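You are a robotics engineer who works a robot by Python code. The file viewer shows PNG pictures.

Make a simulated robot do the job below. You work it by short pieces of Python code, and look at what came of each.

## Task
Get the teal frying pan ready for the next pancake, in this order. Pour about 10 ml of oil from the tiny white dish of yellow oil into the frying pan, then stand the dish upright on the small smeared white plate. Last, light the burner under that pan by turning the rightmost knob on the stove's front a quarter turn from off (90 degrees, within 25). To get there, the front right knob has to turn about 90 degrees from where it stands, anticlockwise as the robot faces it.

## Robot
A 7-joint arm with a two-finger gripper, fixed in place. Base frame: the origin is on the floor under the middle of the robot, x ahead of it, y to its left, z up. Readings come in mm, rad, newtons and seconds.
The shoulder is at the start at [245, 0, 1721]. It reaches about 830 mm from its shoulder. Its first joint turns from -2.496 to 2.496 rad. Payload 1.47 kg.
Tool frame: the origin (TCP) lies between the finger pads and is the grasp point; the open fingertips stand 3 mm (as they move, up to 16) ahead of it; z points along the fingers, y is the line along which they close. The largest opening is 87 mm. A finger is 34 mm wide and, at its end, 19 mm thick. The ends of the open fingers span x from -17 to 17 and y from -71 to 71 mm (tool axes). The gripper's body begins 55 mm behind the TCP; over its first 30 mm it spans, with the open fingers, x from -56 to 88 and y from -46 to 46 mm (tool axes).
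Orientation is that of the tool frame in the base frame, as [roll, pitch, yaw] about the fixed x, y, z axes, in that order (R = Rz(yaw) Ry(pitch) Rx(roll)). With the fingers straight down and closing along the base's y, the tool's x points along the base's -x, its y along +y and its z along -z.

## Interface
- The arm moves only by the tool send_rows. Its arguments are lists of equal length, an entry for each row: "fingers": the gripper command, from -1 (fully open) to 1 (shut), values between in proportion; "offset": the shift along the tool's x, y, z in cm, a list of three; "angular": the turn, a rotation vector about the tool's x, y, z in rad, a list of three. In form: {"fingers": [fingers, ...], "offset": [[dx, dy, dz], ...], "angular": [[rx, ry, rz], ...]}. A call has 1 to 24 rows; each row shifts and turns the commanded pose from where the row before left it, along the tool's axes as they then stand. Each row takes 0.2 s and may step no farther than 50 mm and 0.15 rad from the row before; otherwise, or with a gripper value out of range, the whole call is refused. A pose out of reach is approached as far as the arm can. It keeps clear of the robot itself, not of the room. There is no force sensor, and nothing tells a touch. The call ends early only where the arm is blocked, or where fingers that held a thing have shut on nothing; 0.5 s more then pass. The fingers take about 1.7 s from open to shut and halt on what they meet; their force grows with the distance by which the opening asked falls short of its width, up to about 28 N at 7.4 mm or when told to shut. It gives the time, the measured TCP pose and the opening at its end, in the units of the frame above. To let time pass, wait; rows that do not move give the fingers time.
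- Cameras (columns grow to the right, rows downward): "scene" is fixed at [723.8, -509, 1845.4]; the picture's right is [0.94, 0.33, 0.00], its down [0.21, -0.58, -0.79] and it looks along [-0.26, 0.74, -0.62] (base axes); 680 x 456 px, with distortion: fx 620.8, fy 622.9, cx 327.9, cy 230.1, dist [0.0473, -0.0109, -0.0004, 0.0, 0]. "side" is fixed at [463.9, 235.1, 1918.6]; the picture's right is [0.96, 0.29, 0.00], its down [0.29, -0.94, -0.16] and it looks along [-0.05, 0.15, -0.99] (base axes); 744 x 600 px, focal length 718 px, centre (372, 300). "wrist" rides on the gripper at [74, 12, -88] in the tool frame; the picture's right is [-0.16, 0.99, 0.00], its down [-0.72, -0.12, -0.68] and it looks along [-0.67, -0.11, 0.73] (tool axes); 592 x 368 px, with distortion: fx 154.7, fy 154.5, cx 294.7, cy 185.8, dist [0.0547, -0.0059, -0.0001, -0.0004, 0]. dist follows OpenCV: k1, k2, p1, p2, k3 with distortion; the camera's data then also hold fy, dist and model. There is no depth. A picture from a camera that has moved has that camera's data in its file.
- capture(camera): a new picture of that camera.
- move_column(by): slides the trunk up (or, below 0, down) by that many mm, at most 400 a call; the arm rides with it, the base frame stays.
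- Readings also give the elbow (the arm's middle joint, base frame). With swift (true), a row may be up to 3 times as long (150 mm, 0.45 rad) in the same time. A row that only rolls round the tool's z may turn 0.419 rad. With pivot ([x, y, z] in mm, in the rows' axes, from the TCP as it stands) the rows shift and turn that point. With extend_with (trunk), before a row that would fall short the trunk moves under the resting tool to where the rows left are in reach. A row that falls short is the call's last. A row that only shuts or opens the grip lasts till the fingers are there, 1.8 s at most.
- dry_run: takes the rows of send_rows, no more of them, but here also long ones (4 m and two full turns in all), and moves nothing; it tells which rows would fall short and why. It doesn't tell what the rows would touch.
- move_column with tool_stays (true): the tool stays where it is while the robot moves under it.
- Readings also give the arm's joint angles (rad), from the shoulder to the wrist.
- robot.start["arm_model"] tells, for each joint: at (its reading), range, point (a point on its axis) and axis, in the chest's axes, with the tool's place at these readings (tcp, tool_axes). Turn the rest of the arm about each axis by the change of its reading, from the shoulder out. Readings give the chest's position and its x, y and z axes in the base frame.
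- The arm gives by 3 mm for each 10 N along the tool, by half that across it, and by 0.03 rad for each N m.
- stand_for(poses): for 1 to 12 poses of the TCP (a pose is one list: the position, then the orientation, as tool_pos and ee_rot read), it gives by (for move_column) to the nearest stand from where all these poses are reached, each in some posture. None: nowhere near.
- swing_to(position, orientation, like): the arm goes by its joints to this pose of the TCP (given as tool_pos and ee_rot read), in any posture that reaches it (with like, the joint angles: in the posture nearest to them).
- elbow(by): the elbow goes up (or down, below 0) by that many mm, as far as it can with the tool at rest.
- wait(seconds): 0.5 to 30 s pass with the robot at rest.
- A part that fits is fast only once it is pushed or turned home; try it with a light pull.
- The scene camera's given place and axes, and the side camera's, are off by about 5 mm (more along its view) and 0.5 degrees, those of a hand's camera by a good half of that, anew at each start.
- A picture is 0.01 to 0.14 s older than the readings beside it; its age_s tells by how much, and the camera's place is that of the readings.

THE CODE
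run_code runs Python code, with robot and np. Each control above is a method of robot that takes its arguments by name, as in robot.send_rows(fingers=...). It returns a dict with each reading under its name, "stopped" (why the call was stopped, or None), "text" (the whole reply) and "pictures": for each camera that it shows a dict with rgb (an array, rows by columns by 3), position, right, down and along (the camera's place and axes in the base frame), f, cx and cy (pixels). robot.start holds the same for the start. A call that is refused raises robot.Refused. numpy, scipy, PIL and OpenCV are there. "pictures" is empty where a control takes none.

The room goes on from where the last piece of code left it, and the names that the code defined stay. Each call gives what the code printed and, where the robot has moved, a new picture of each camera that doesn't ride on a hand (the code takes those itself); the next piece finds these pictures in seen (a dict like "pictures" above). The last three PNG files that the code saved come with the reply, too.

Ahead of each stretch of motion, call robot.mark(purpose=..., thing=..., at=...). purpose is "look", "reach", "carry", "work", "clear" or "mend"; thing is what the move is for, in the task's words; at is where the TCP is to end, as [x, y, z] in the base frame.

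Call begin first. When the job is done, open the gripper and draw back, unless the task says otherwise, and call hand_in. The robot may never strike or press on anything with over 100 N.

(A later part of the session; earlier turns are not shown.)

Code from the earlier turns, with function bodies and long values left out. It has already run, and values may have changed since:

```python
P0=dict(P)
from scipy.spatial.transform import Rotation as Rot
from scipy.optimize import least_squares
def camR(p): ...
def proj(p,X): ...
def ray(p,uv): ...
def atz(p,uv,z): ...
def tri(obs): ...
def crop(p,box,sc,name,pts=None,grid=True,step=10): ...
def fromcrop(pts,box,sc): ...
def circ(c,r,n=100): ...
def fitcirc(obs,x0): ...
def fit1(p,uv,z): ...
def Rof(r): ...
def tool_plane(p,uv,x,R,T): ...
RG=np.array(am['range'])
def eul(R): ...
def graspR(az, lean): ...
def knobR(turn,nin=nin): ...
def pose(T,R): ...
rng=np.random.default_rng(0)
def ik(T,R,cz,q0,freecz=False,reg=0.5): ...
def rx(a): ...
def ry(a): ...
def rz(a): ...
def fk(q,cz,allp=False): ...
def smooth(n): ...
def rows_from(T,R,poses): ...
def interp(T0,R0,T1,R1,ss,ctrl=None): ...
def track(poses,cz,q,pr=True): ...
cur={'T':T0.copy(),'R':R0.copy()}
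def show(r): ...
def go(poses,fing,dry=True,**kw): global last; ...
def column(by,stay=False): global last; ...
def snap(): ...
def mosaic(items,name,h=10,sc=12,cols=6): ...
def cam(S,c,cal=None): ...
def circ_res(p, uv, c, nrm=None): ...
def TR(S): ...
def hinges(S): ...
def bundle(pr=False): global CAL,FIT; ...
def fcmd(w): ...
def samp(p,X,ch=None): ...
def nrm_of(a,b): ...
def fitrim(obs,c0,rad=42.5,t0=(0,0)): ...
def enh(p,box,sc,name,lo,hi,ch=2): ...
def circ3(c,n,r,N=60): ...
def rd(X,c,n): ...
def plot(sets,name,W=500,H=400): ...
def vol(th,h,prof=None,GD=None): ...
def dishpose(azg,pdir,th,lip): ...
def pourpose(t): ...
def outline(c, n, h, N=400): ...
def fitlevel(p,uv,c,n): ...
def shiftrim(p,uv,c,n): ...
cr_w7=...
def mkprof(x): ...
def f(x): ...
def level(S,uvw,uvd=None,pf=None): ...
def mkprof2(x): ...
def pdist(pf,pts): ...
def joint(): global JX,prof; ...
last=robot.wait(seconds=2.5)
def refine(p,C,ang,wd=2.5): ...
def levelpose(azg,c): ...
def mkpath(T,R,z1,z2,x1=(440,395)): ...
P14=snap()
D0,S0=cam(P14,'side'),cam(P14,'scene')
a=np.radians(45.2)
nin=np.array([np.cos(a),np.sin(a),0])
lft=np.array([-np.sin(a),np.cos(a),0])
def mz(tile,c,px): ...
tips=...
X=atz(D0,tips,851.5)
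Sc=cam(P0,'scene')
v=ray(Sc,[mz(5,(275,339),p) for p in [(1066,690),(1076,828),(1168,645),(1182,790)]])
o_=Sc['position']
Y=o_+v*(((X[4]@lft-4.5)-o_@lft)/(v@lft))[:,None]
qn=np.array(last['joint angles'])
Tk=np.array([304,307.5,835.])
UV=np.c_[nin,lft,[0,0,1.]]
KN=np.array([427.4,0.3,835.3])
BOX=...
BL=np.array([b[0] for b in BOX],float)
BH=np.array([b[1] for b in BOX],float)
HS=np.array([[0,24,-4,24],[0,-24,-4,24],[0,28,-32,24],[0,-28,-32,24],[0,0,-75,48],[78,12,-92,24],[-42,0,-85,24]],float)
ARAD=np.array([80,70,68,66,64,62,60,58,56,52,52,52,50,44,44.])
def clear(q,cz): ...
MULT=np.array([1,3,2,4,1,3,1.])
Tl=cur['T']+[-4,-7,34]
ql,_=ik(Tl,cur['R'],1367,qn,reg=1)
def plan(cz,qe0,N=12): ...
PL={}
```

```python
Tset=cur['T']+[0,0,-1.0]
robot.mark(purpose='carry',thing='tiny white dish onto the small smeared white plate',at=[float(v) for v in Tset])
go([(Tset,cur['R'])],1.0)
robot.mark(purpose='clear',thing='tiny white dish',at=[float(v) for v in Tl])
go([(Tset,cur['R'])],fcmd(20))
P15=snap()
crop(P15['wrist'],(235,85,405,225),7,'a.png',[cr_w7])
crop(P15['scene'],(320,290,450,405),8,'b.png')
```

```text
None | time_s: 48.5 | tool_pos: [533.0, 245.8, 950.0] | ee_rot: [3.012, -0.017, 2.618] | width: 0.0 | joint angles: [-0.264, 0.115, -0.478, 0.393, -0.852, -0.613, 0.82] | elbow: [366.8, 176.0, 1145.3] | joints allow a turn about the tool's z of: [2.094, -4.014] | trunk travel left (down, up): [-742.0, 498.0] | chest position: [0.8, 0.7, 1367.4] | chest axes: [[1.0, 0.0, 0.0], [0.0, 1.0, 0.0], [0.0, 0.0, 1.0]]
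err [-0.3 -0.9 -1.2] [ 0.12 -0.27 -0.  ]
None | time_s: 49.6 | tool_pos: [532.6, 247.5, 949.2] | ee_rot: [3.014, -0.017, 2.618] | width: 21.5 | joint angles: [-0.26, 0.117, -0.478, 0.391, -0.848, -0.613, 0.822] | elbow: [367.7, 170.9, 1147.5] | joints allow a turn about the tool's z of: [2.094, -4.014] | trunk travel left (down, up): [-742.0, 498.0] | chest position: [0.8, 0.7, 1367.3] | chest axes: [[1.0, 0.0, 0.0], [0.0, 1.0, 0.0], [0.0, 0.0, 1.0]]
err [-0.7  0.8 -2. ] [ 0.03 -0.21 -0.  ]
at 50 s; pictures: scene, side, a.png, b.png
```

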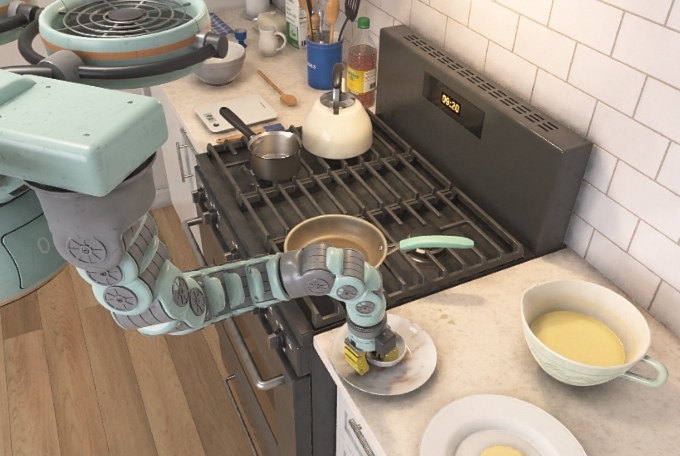

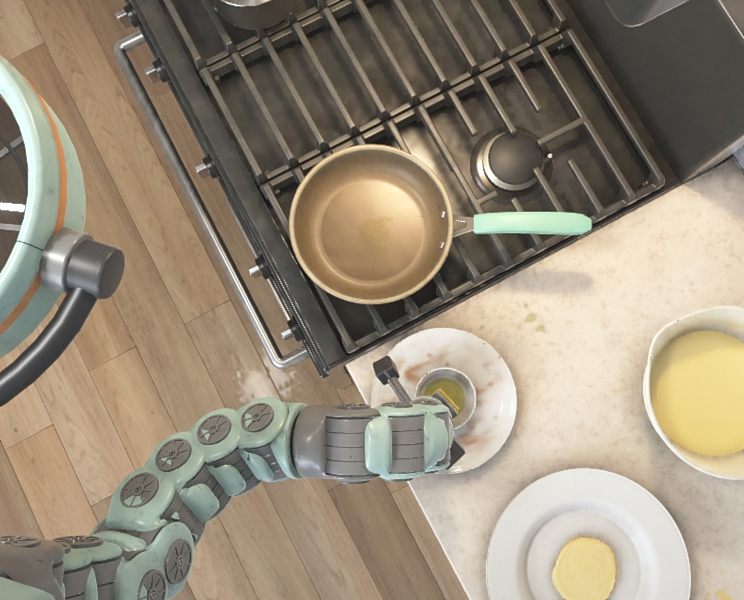

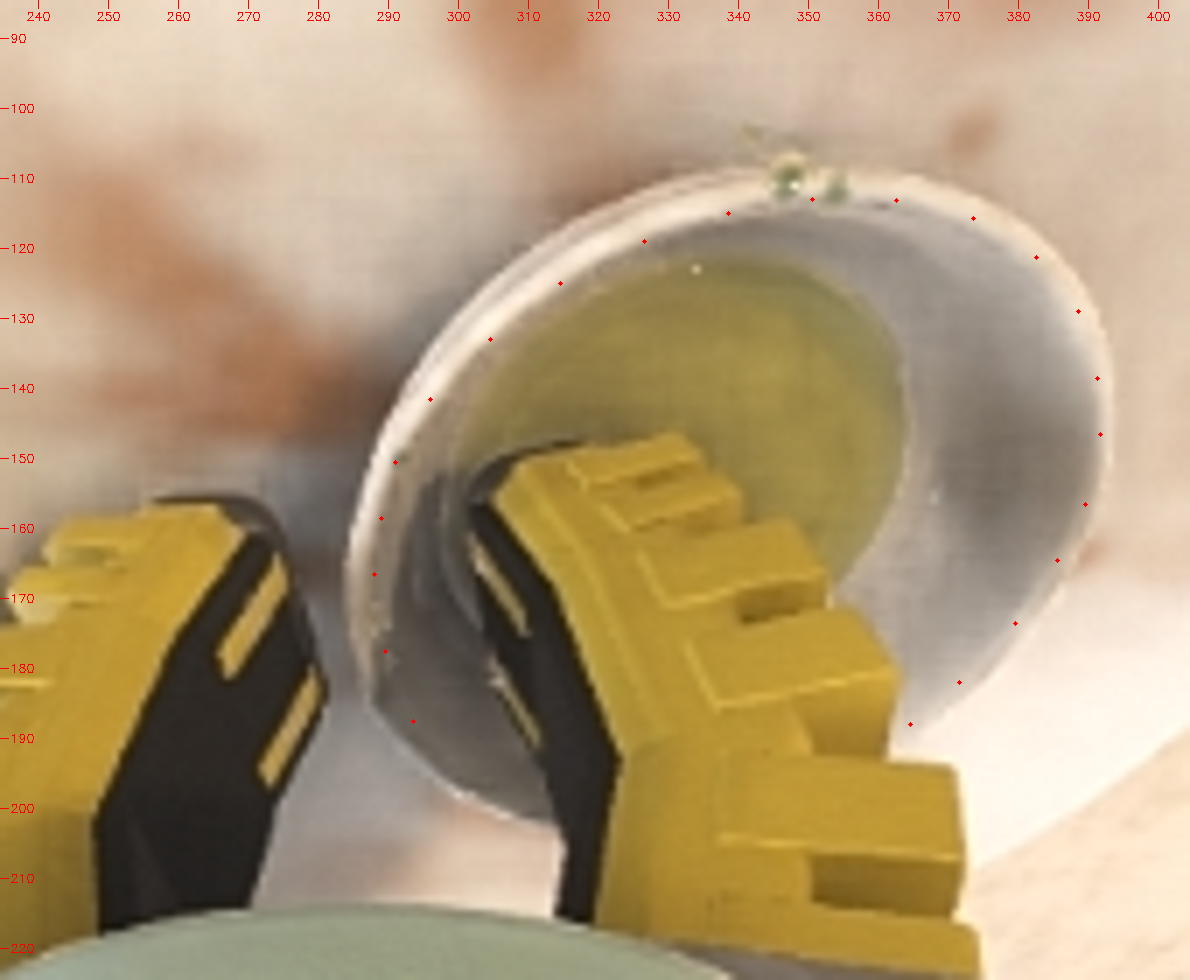

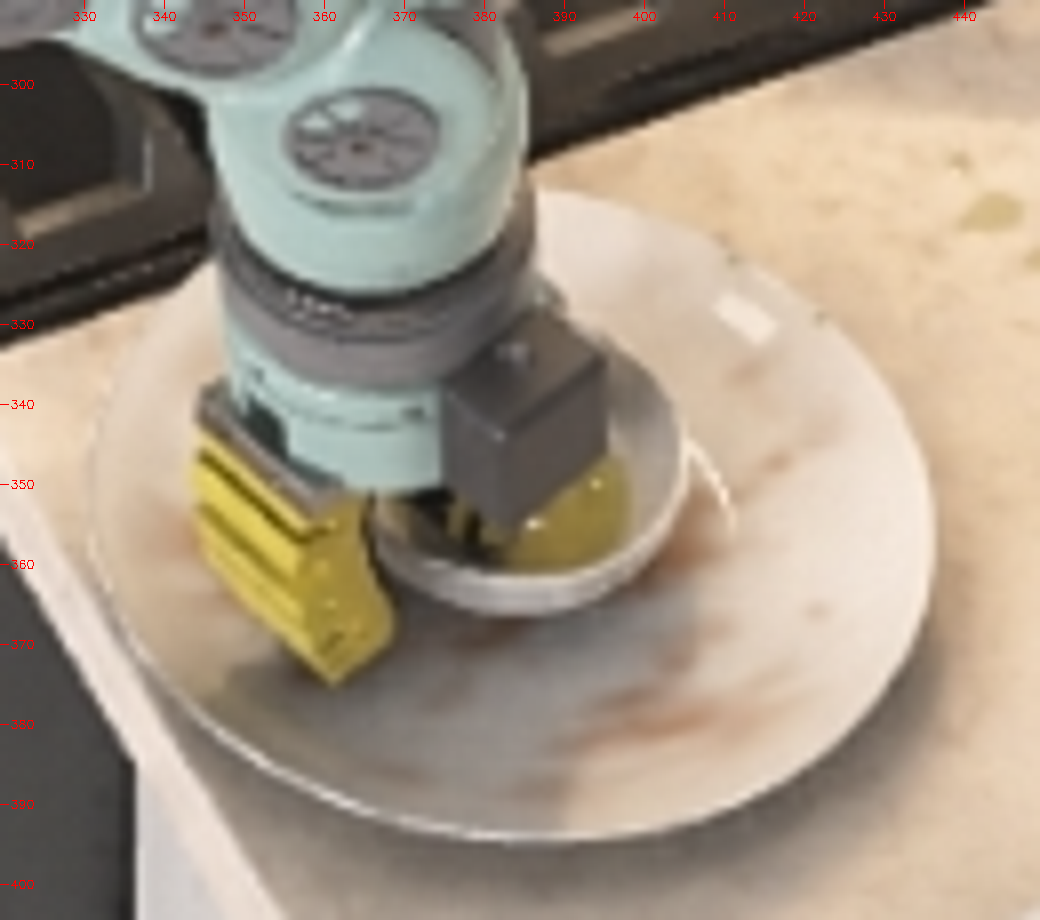

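```python
P16=snap()
crop(P16['wrist'],(275,95,400,210),10,'a.png')
crop(P16['side'],(405,355,490,440),12,'b.png')
crop(P16['side'],(280,135,470,315),6,'c.png')
```

```text
at 50 s; pictures: a.png, b.png, c.png
```

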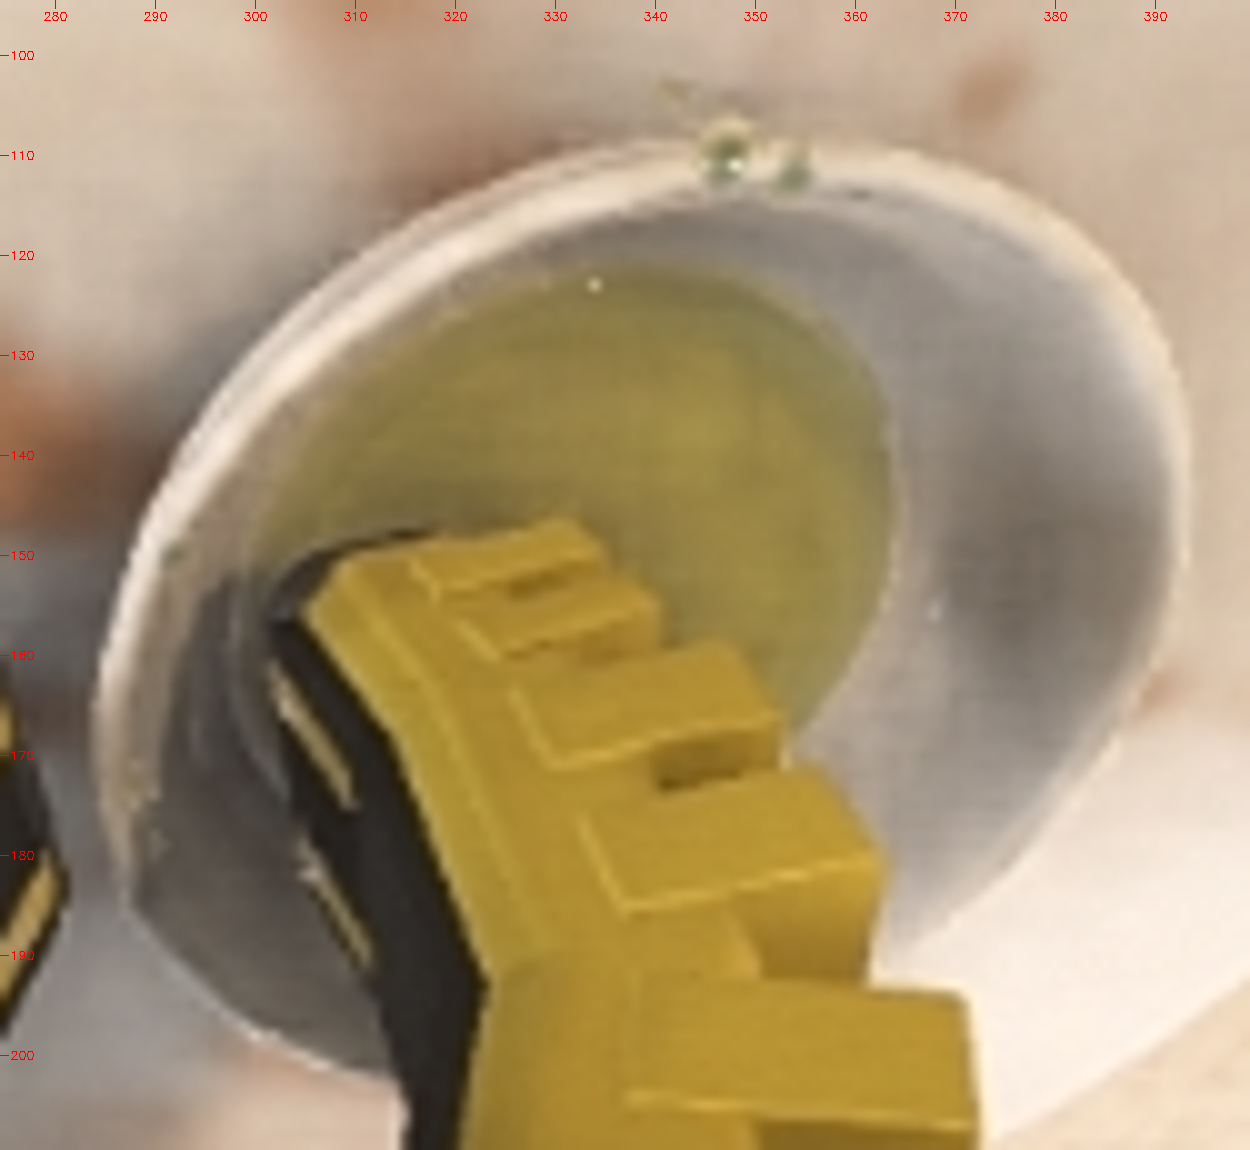

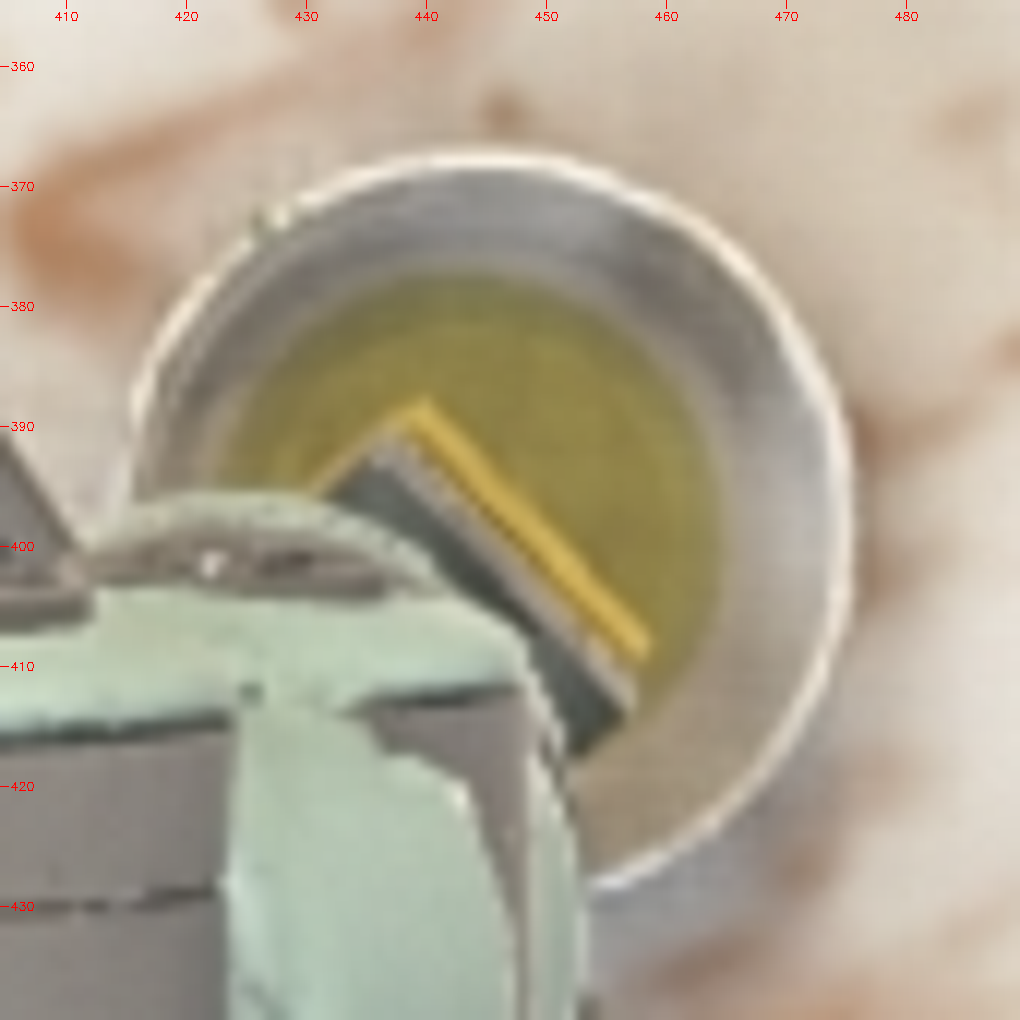

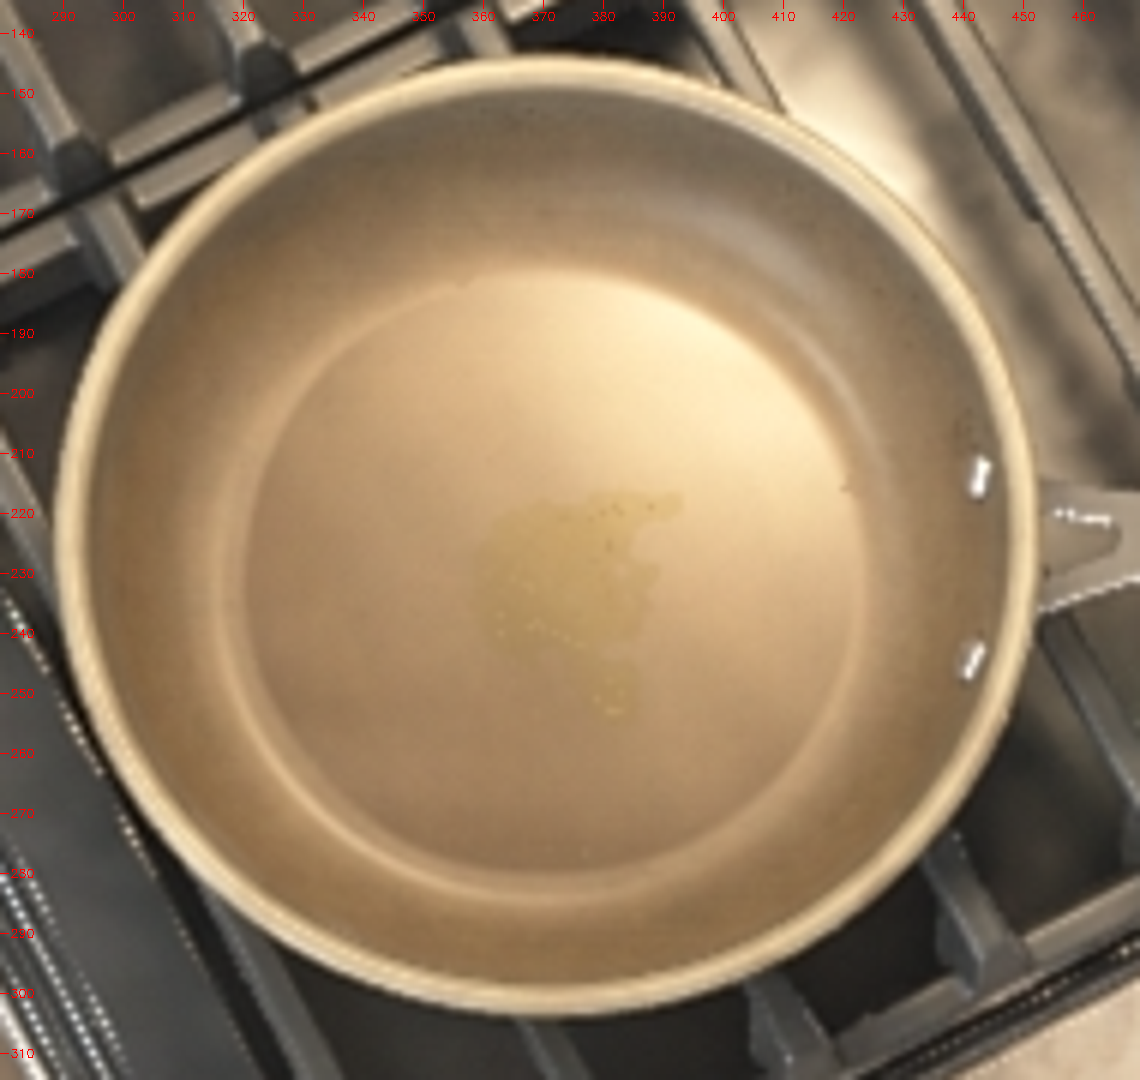

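```python
from scipy.interpolate import make_smoothing_spline,CubicSpline
Q=PL['A'];Te=UV@(KN+[-36,0,77]);Re=knobR(0,nin)
cs=CubicSpline(np.linspace(0,1,len(Q)),Q)
uu=np.linspace(0,1,200);FF=[fk(cs(u),1367) for u in uu]
sa=np.r_[0,np.cumsum([np.linalg.norm(Rot.from_matrix(a[1].T@b[1]).as_rotvec()) for a,b in zip(FF[:-1],FF[1:])])];print('total turn',sa[-1])
v=np.r_[.35,.75,np.ones(17),.7,.3];ss=np.cumsum(v)/v.sum()*sa[-1];print('max step',sa[-1]/v.sum())
p2=[fk(cs(np.interp(s_,sa,uu)),1367) for s_ in ss];p2[-1]=(Te,Re)
p2=[(t+[0,0,8*np.exp(-i/4)],R) for i,(t,R) in enumerate(p2[:-1])]+[p2[-1]]
p1=interp(cur['T'],cur['R'],Tl,cur['R'],[.2,.6,1.])
pp=p1+p2
robot.mark(purpose='reach',thing='rightmost knob on the stove front',at=[float(v) for v in UV@(KN+[0,0,0])])
r=go(pp,[fcmd(20)]*14+[fcmd(26)]*10)
P17=snap()
crop(P17['wrist'],(120,0,470,240),3,'a.png',step=20)
```

```text
total turn 4.165605998314023
max step 0.2180945548855509
Traceback (most recent call last):
  File "code51", line 13, in <module>
    r=go(pp,[fcmd(20)]*14+[fcmd(26)]*10)
  File "code11", line 14, in go
    r=robot.send_rows(fingers=fing,offset=off,angular=ang,**kw)
Refused: row 5 steps farther than a row can; nothing moved
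at 50 s; pictures: scene, side
```

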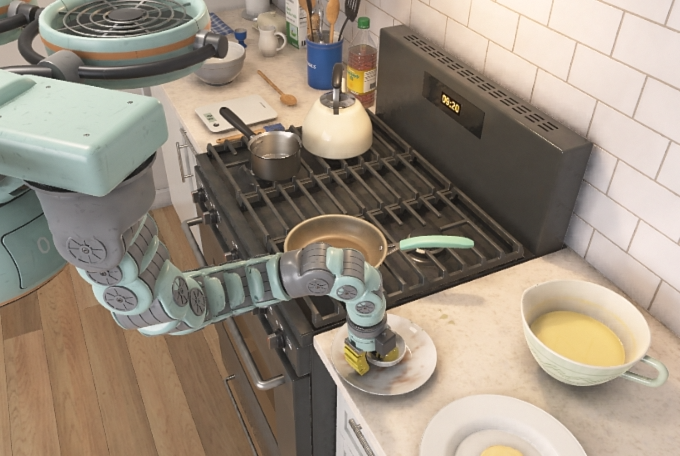

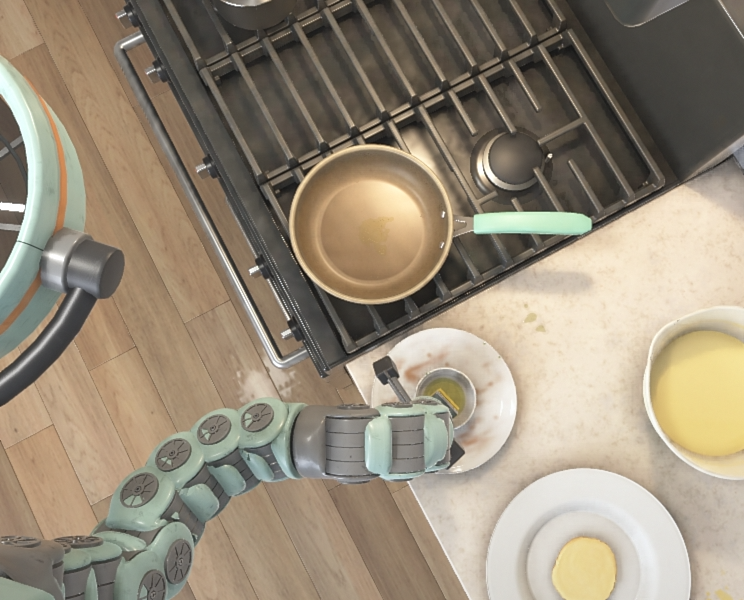

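```python
Q=PL['B']
tt=np.linspace(0,1,len(Q));wts=np.ones(len(Q));wts[[0,-1]]=1e4
sp=[make_smoothing_spline(tt,Q[:,j],w=wts,lam=3e-4) for j in range(7)]
cs=lambda u:np.array([float(f_(u)) for f_ in sp])
FF=[fk(cs(u),1367) for u in uu]
sa=np.r_[0,np.cumsum([np.hypot(np.linalg.norm(Rot.from_matrix(a[1].T@b[1]).as_rotvec()),np.linalg.norm(a[0]-b[0])/400) for a,b in zip(FF[:-1],FF[1:])])];print('total',sa[-1])
v=np.r_[.5,.85,np.ones(17),.7,.3];ss=np.cumsum(v)/v.sum()*sa[-1];print('max step',sa[-1]/v.sum())
qs=[cs(np.interp(s_,sa,uu)) for s_ in ss];print([int(clear(q,1367)[2].min()) for q in qs])
p2=[fk(q,1367) for q in qs];p2[-1]=(Te,Re)
p2=[(t+[0,0,6*np.exp(-i/6)],R) for i,(t,R) in enumerate(p2[:-1])]+[p2[-1]]
pp=p1+p2
chk=pp[2:-1:1][::1][:1]+p2[:-1][1::1][:18]+[(Te,Re)]+[(Te+40*nin,knobR(t,nin)) for t in [0,46,92]]+[(Te-30*nin,knobR(92,nin))]
off,ang=rows_from(cur['T'],cur['R'],chk);t=robot.dry_run(fingers=[.4]*len(chk),offset=off,angular=ang)['text'];print(len(chk),t)
if t.startswith('every') and sa[-1]/v.sum()<.15:
    robot.mark(purpose='reach',thing='rightmost knob on the stove front',at=[float(v) for v in UV@KN])
    r=go(pp,[fcmd(20)]*14+[fcmd(26)]*10)
    P17=snap()
    crop(P17['wrist'],(120,0,470,240),3,'a.png',step=20)
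```

```text
total 2.6632153827819125
max step 0.13763386991120993
[19, 18, 19, 20, 21, 22, 25, 29, 35, 32, 26, 25, 29, 32, 31, 31, 31, 33, 36, 40, 41]
24 every row is in reach
None | time_s: 55.0 | tool_pos: [275.3, 277.5, 911.7] | ee_rot: [-1.141, -1.57, -1.215] | width: 27.0 | joint angles: [-1.342, -0.072, -0.272, 0.194, 0.38, 0.431, 2.463] | elbow: [141.8, 14.8, 1025.6] | joints allow a turn about the tool's z of: [0.524, -4.189] | trunk travel left (down, up): [-742.0, 498.0] | chest position: [0.8, 0.7, 1367.0] | chest axes: [[1.0, 0.0, 0.0], [0.0, 1.0, 0.0001], [0.0, -0.0001, 1.0]]
err [-0.3 -0.4 -0.6] [ 0.04  0.02 -0.19]
at 55 s; pictures: scene, side, a.png
```

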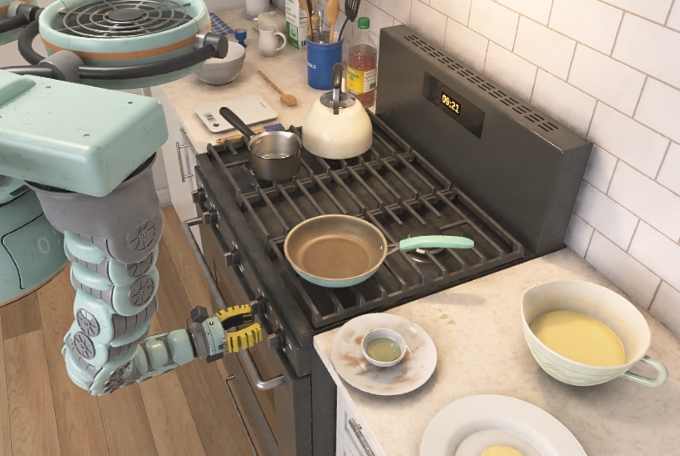

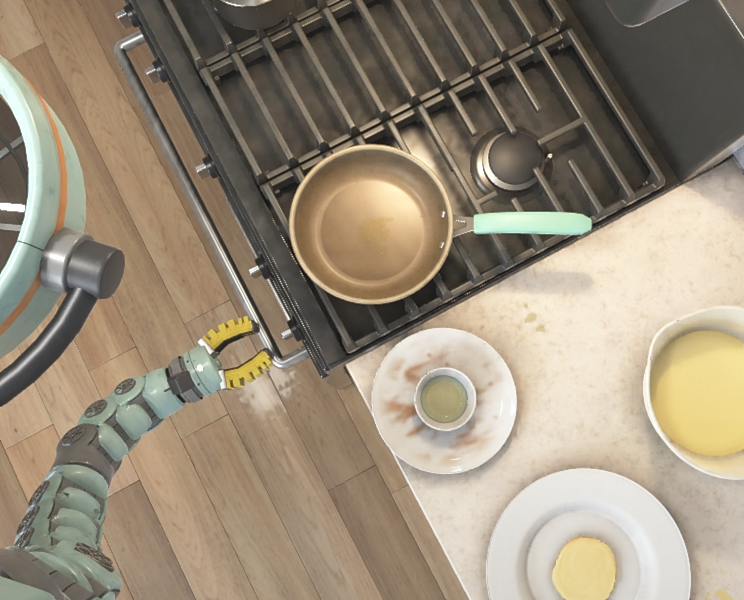

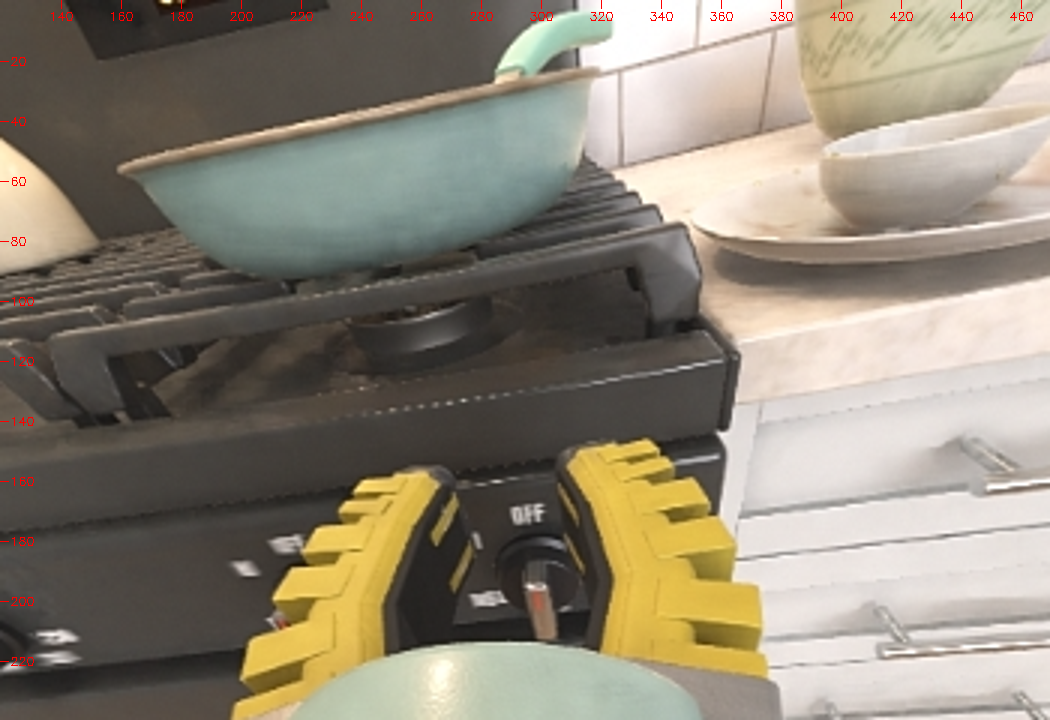

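```python
robot.mark(purpose='reach',thing='rightmost knob on the stove front',at=[float(v) for v in UV@KN])
column(-77.)
P18=snap()
def knobpts(K,turn=0):
    t=np.radians(turn);e1=np.array([0,np.sin(t),np.cos(t)]);e2=np.array([0,np.cos(t),-np.sin(t)])
    bar=[K+[du,0,0]+a*e1+b*e2 for du in (0,16) for a in (-16,16) for b in (-4.2,4.2)]
    ph=np.linspace(0,2*np.pi,24,endpoint=False);sk=K+np.c_[np.full(24,16),17.5*np.cos(ph),17.5*np.sin(ph)]
    return np.array(bar)@UV.T,sk@UV.T
W=cam(P18,'wrist');crop(W,(230,85,340,185),11,'a.png',[proj(W,x) for x in knobpts(KN)])
W=cam(P17,'wrist');crop(W,(265,160,335,220),14,'b.png',[proj(W,x) for x in knobpts(KN)])
crop(P18['side'],(205,290,335,410),9,'c.png')
print(TR(P17)[0]@UV,TR(P18)[0]@UV,np.array(last['tool_pos'])@UV,cur['T']@UV)
```

```text
None | time_s: 56.4 | tool_pos: [275.4, 278.1, 834.4] | ee_rot: [1.89, -1.571, 2.039] | width: 27.0 | joint angles: [-1.344, -0.073, -0.272, 0.195, 0.38, 0.431, 2.459] | elbow: [140.7, 12.7, 946.8] | trunk travel left (down, up): [-665.0, 575.0] | chest position: [-0.0, 0.6, 1289.1] | chest axes: [[1.0, 0.0, 0.0002], [0.0, 1.0, 0.0001], [-0.0002, -0.0001, 1.0]]
err [-0.2  0.2 -0.9] [ 0.01  0.01 -0.08]
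[391.14501796   0.72326639 912.15597119] [390.73847072   1.54117463 834.64477865] [391.38788325   0.54299295 834.4       ] [391.4   0.3 835.3]
at 56 s; pictures: scene, side, a.png, b.png, c.png
```

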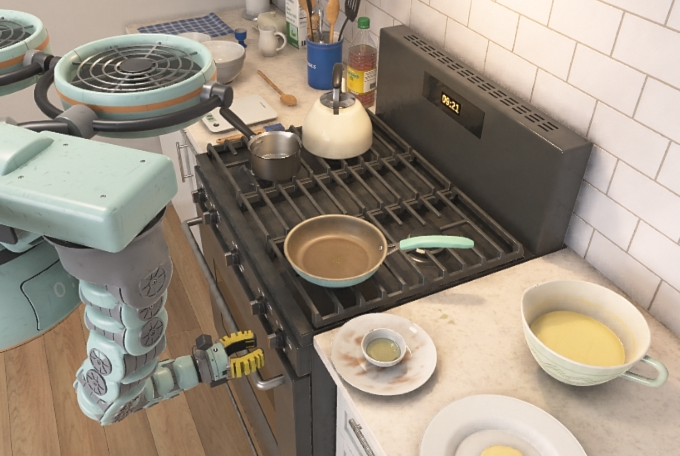

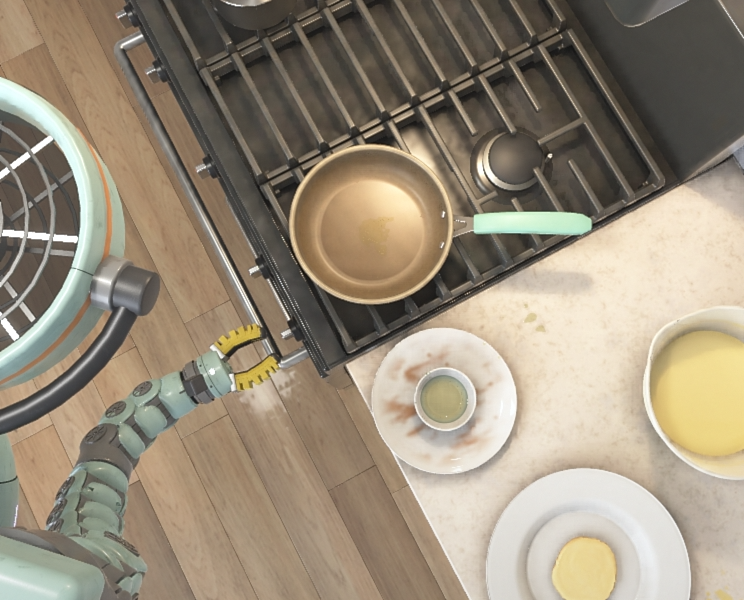

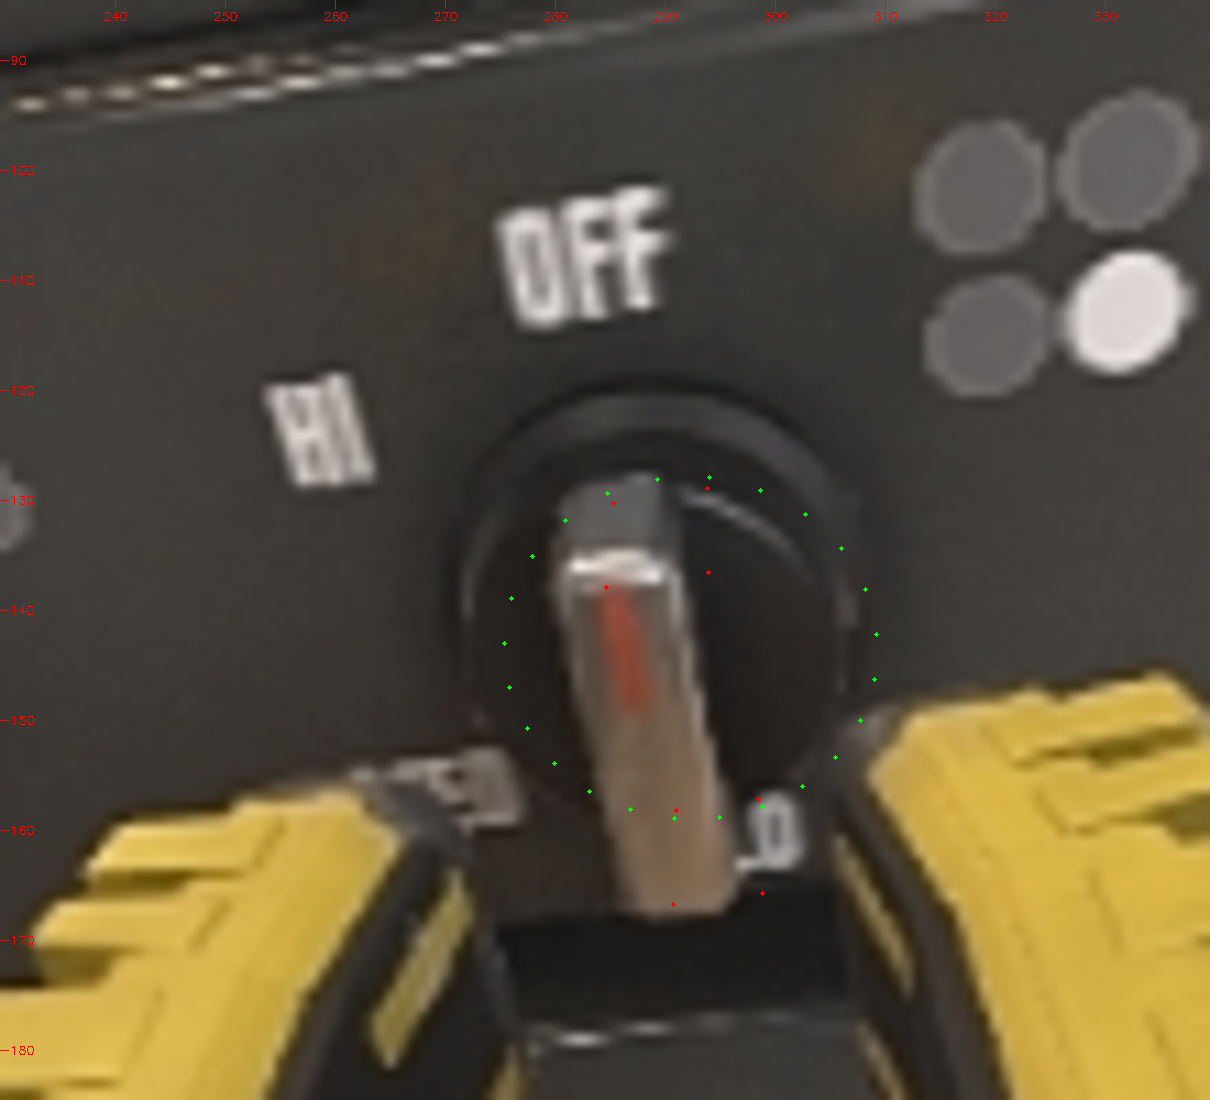

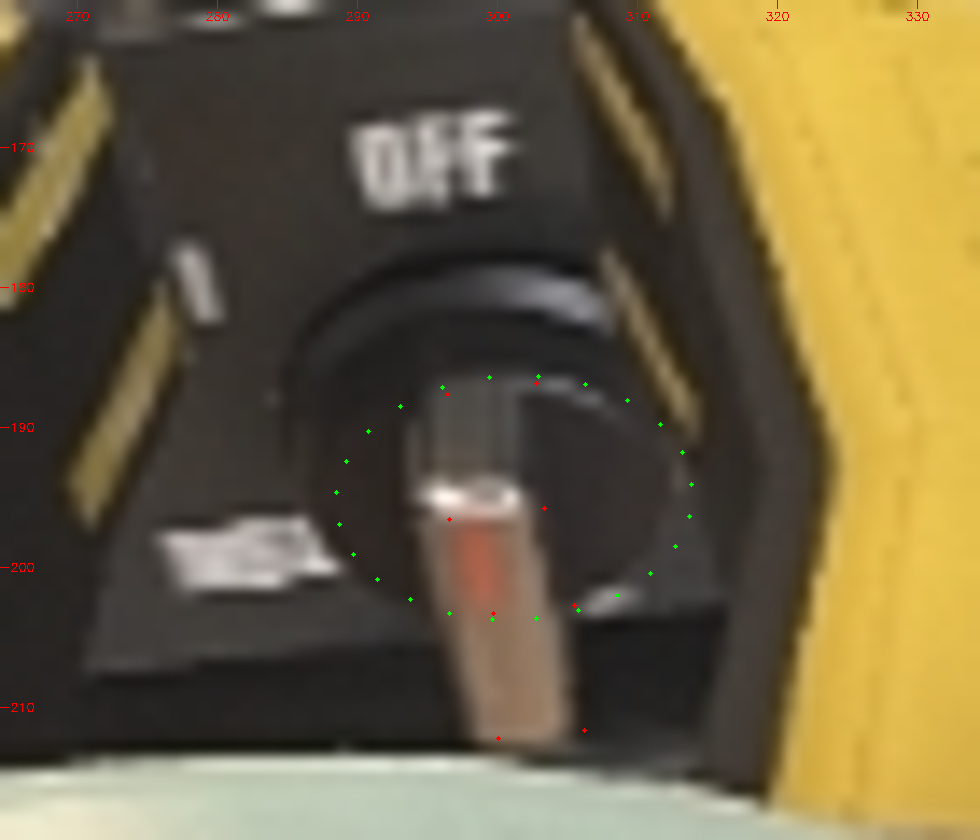

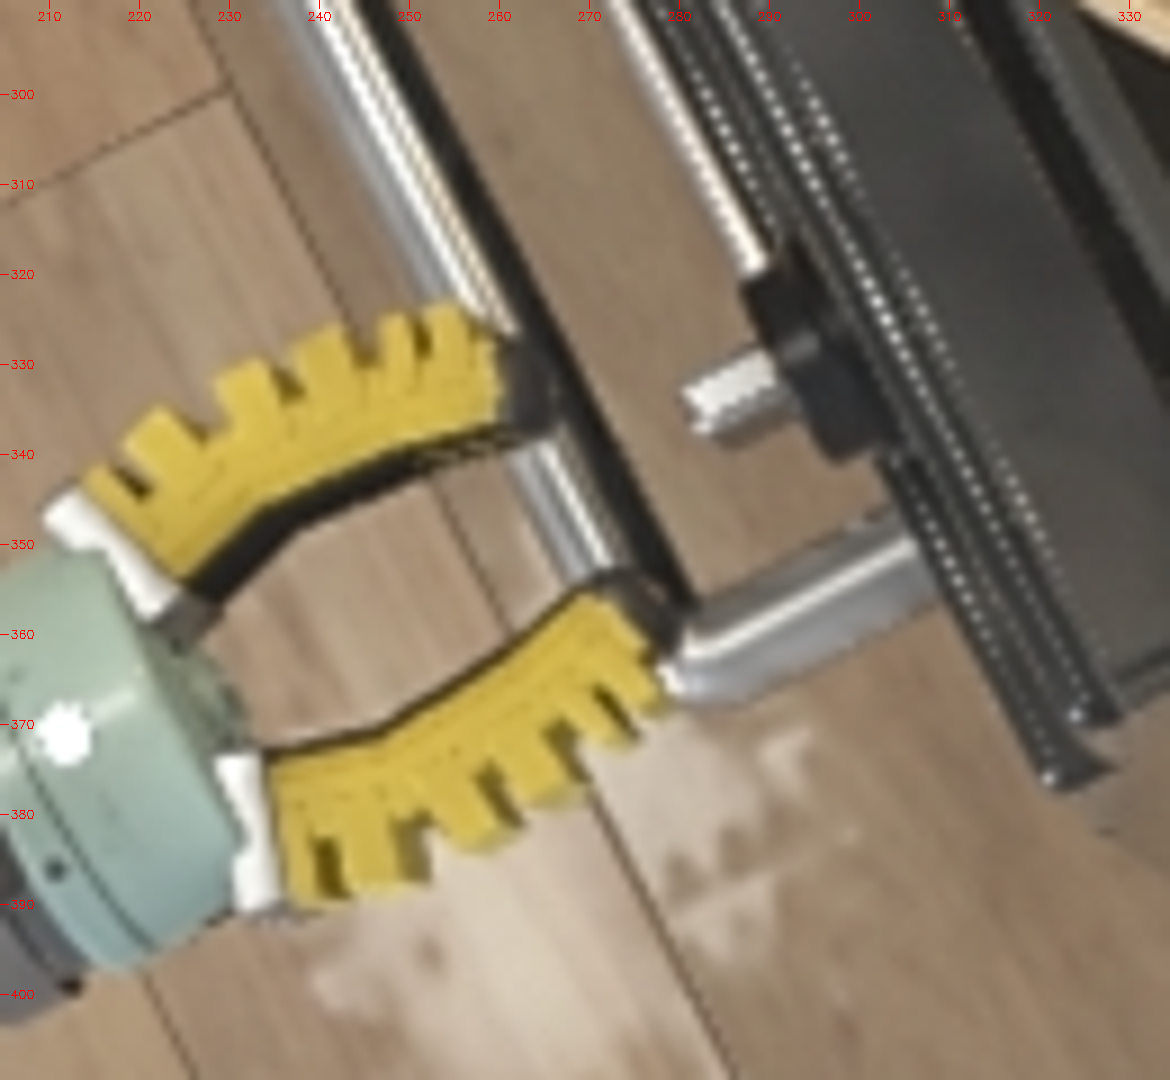

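```python
Tk=UV@np.array([428.4,2.2,835.9])
robot.mark(purpose='reach',thing='rightmost knob on the stove front',at=[float(v) for v in Tk])
r=go(interp(cur['T'],cur['R'],Tk,Re,smooth(5))+[(Tk,Re)],[fcmd(26)]*5+[1.0])
P19=snap()
if r['stopped'] is None and 3<r['width']<14:
    robot.mark(purpose='work',thing='turn the rightmost knob a quarter turn anticlockwise',at=[float(v) for v in Tk])
    go([(Tk,knobR(t,nin)) for t in [4,11,16]],1.0)
P20=snap()
crop(P19['wrist'],(225,100,355,215),9,'a.png')
crop(P20['wrist'],(225,100,355,215),9,'b.png')
crop(P20['side'],(225,290,335,400),9,'c.png')
```

```text
None | time_s: 58.8 | tool_pos: [297.0, 303.8, 835.7] | ee_rot: [2.636, -1.57, 1.293] | width: 4.6 | joint angles: [-1.3, -0.051, -0.25, 0.195, 0.405, 0.401, 2.454] | elbow: [152.6, 35.6, 943.1] | joints allow a turn about the tool's z of: [0.524, -5.236] | trunk travel left (down, up): [-665.0, 575.0] | chest position: [-0.6, -0.2, 1290.4] | chest axes: [[1.0, 0.0, -0.0007], [0.0, 1.0, -0.0008], [0.0007, 0.0008, 1.0]]
err [-3.3 -1.7 -0.2] [-0.04  0.01 -0.08]
None | time_s: 59.7 | tool_pos: [297.0, 303.7, 835.7] | ee_rot: [1.569, -1.3, 2.359] | width: 3.9 | joint angles: [-1.26, -0.054, -0.257, 0.194, 0.358, 0.398, 2.196] | elbow: [152.0, 33.8, 944.4] | joints allow a turn about the tool's z of: [0.873, -5.061] | trunk travel left (down, up): [-665.0, 575.0] | chest position: [-0.7, -0.1, 1290.4] | chest axes: [[1.0, 0.0, -0.0009], [0.0, 1.0, -0.0006], [0.0009, 0.0006, 1.0]]
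err [-3.3 -1.8 -0.2] [ 0.36  0.32 -0.14]
at 60 s; pictures: scene, side, a.png, b.png, c.png
```

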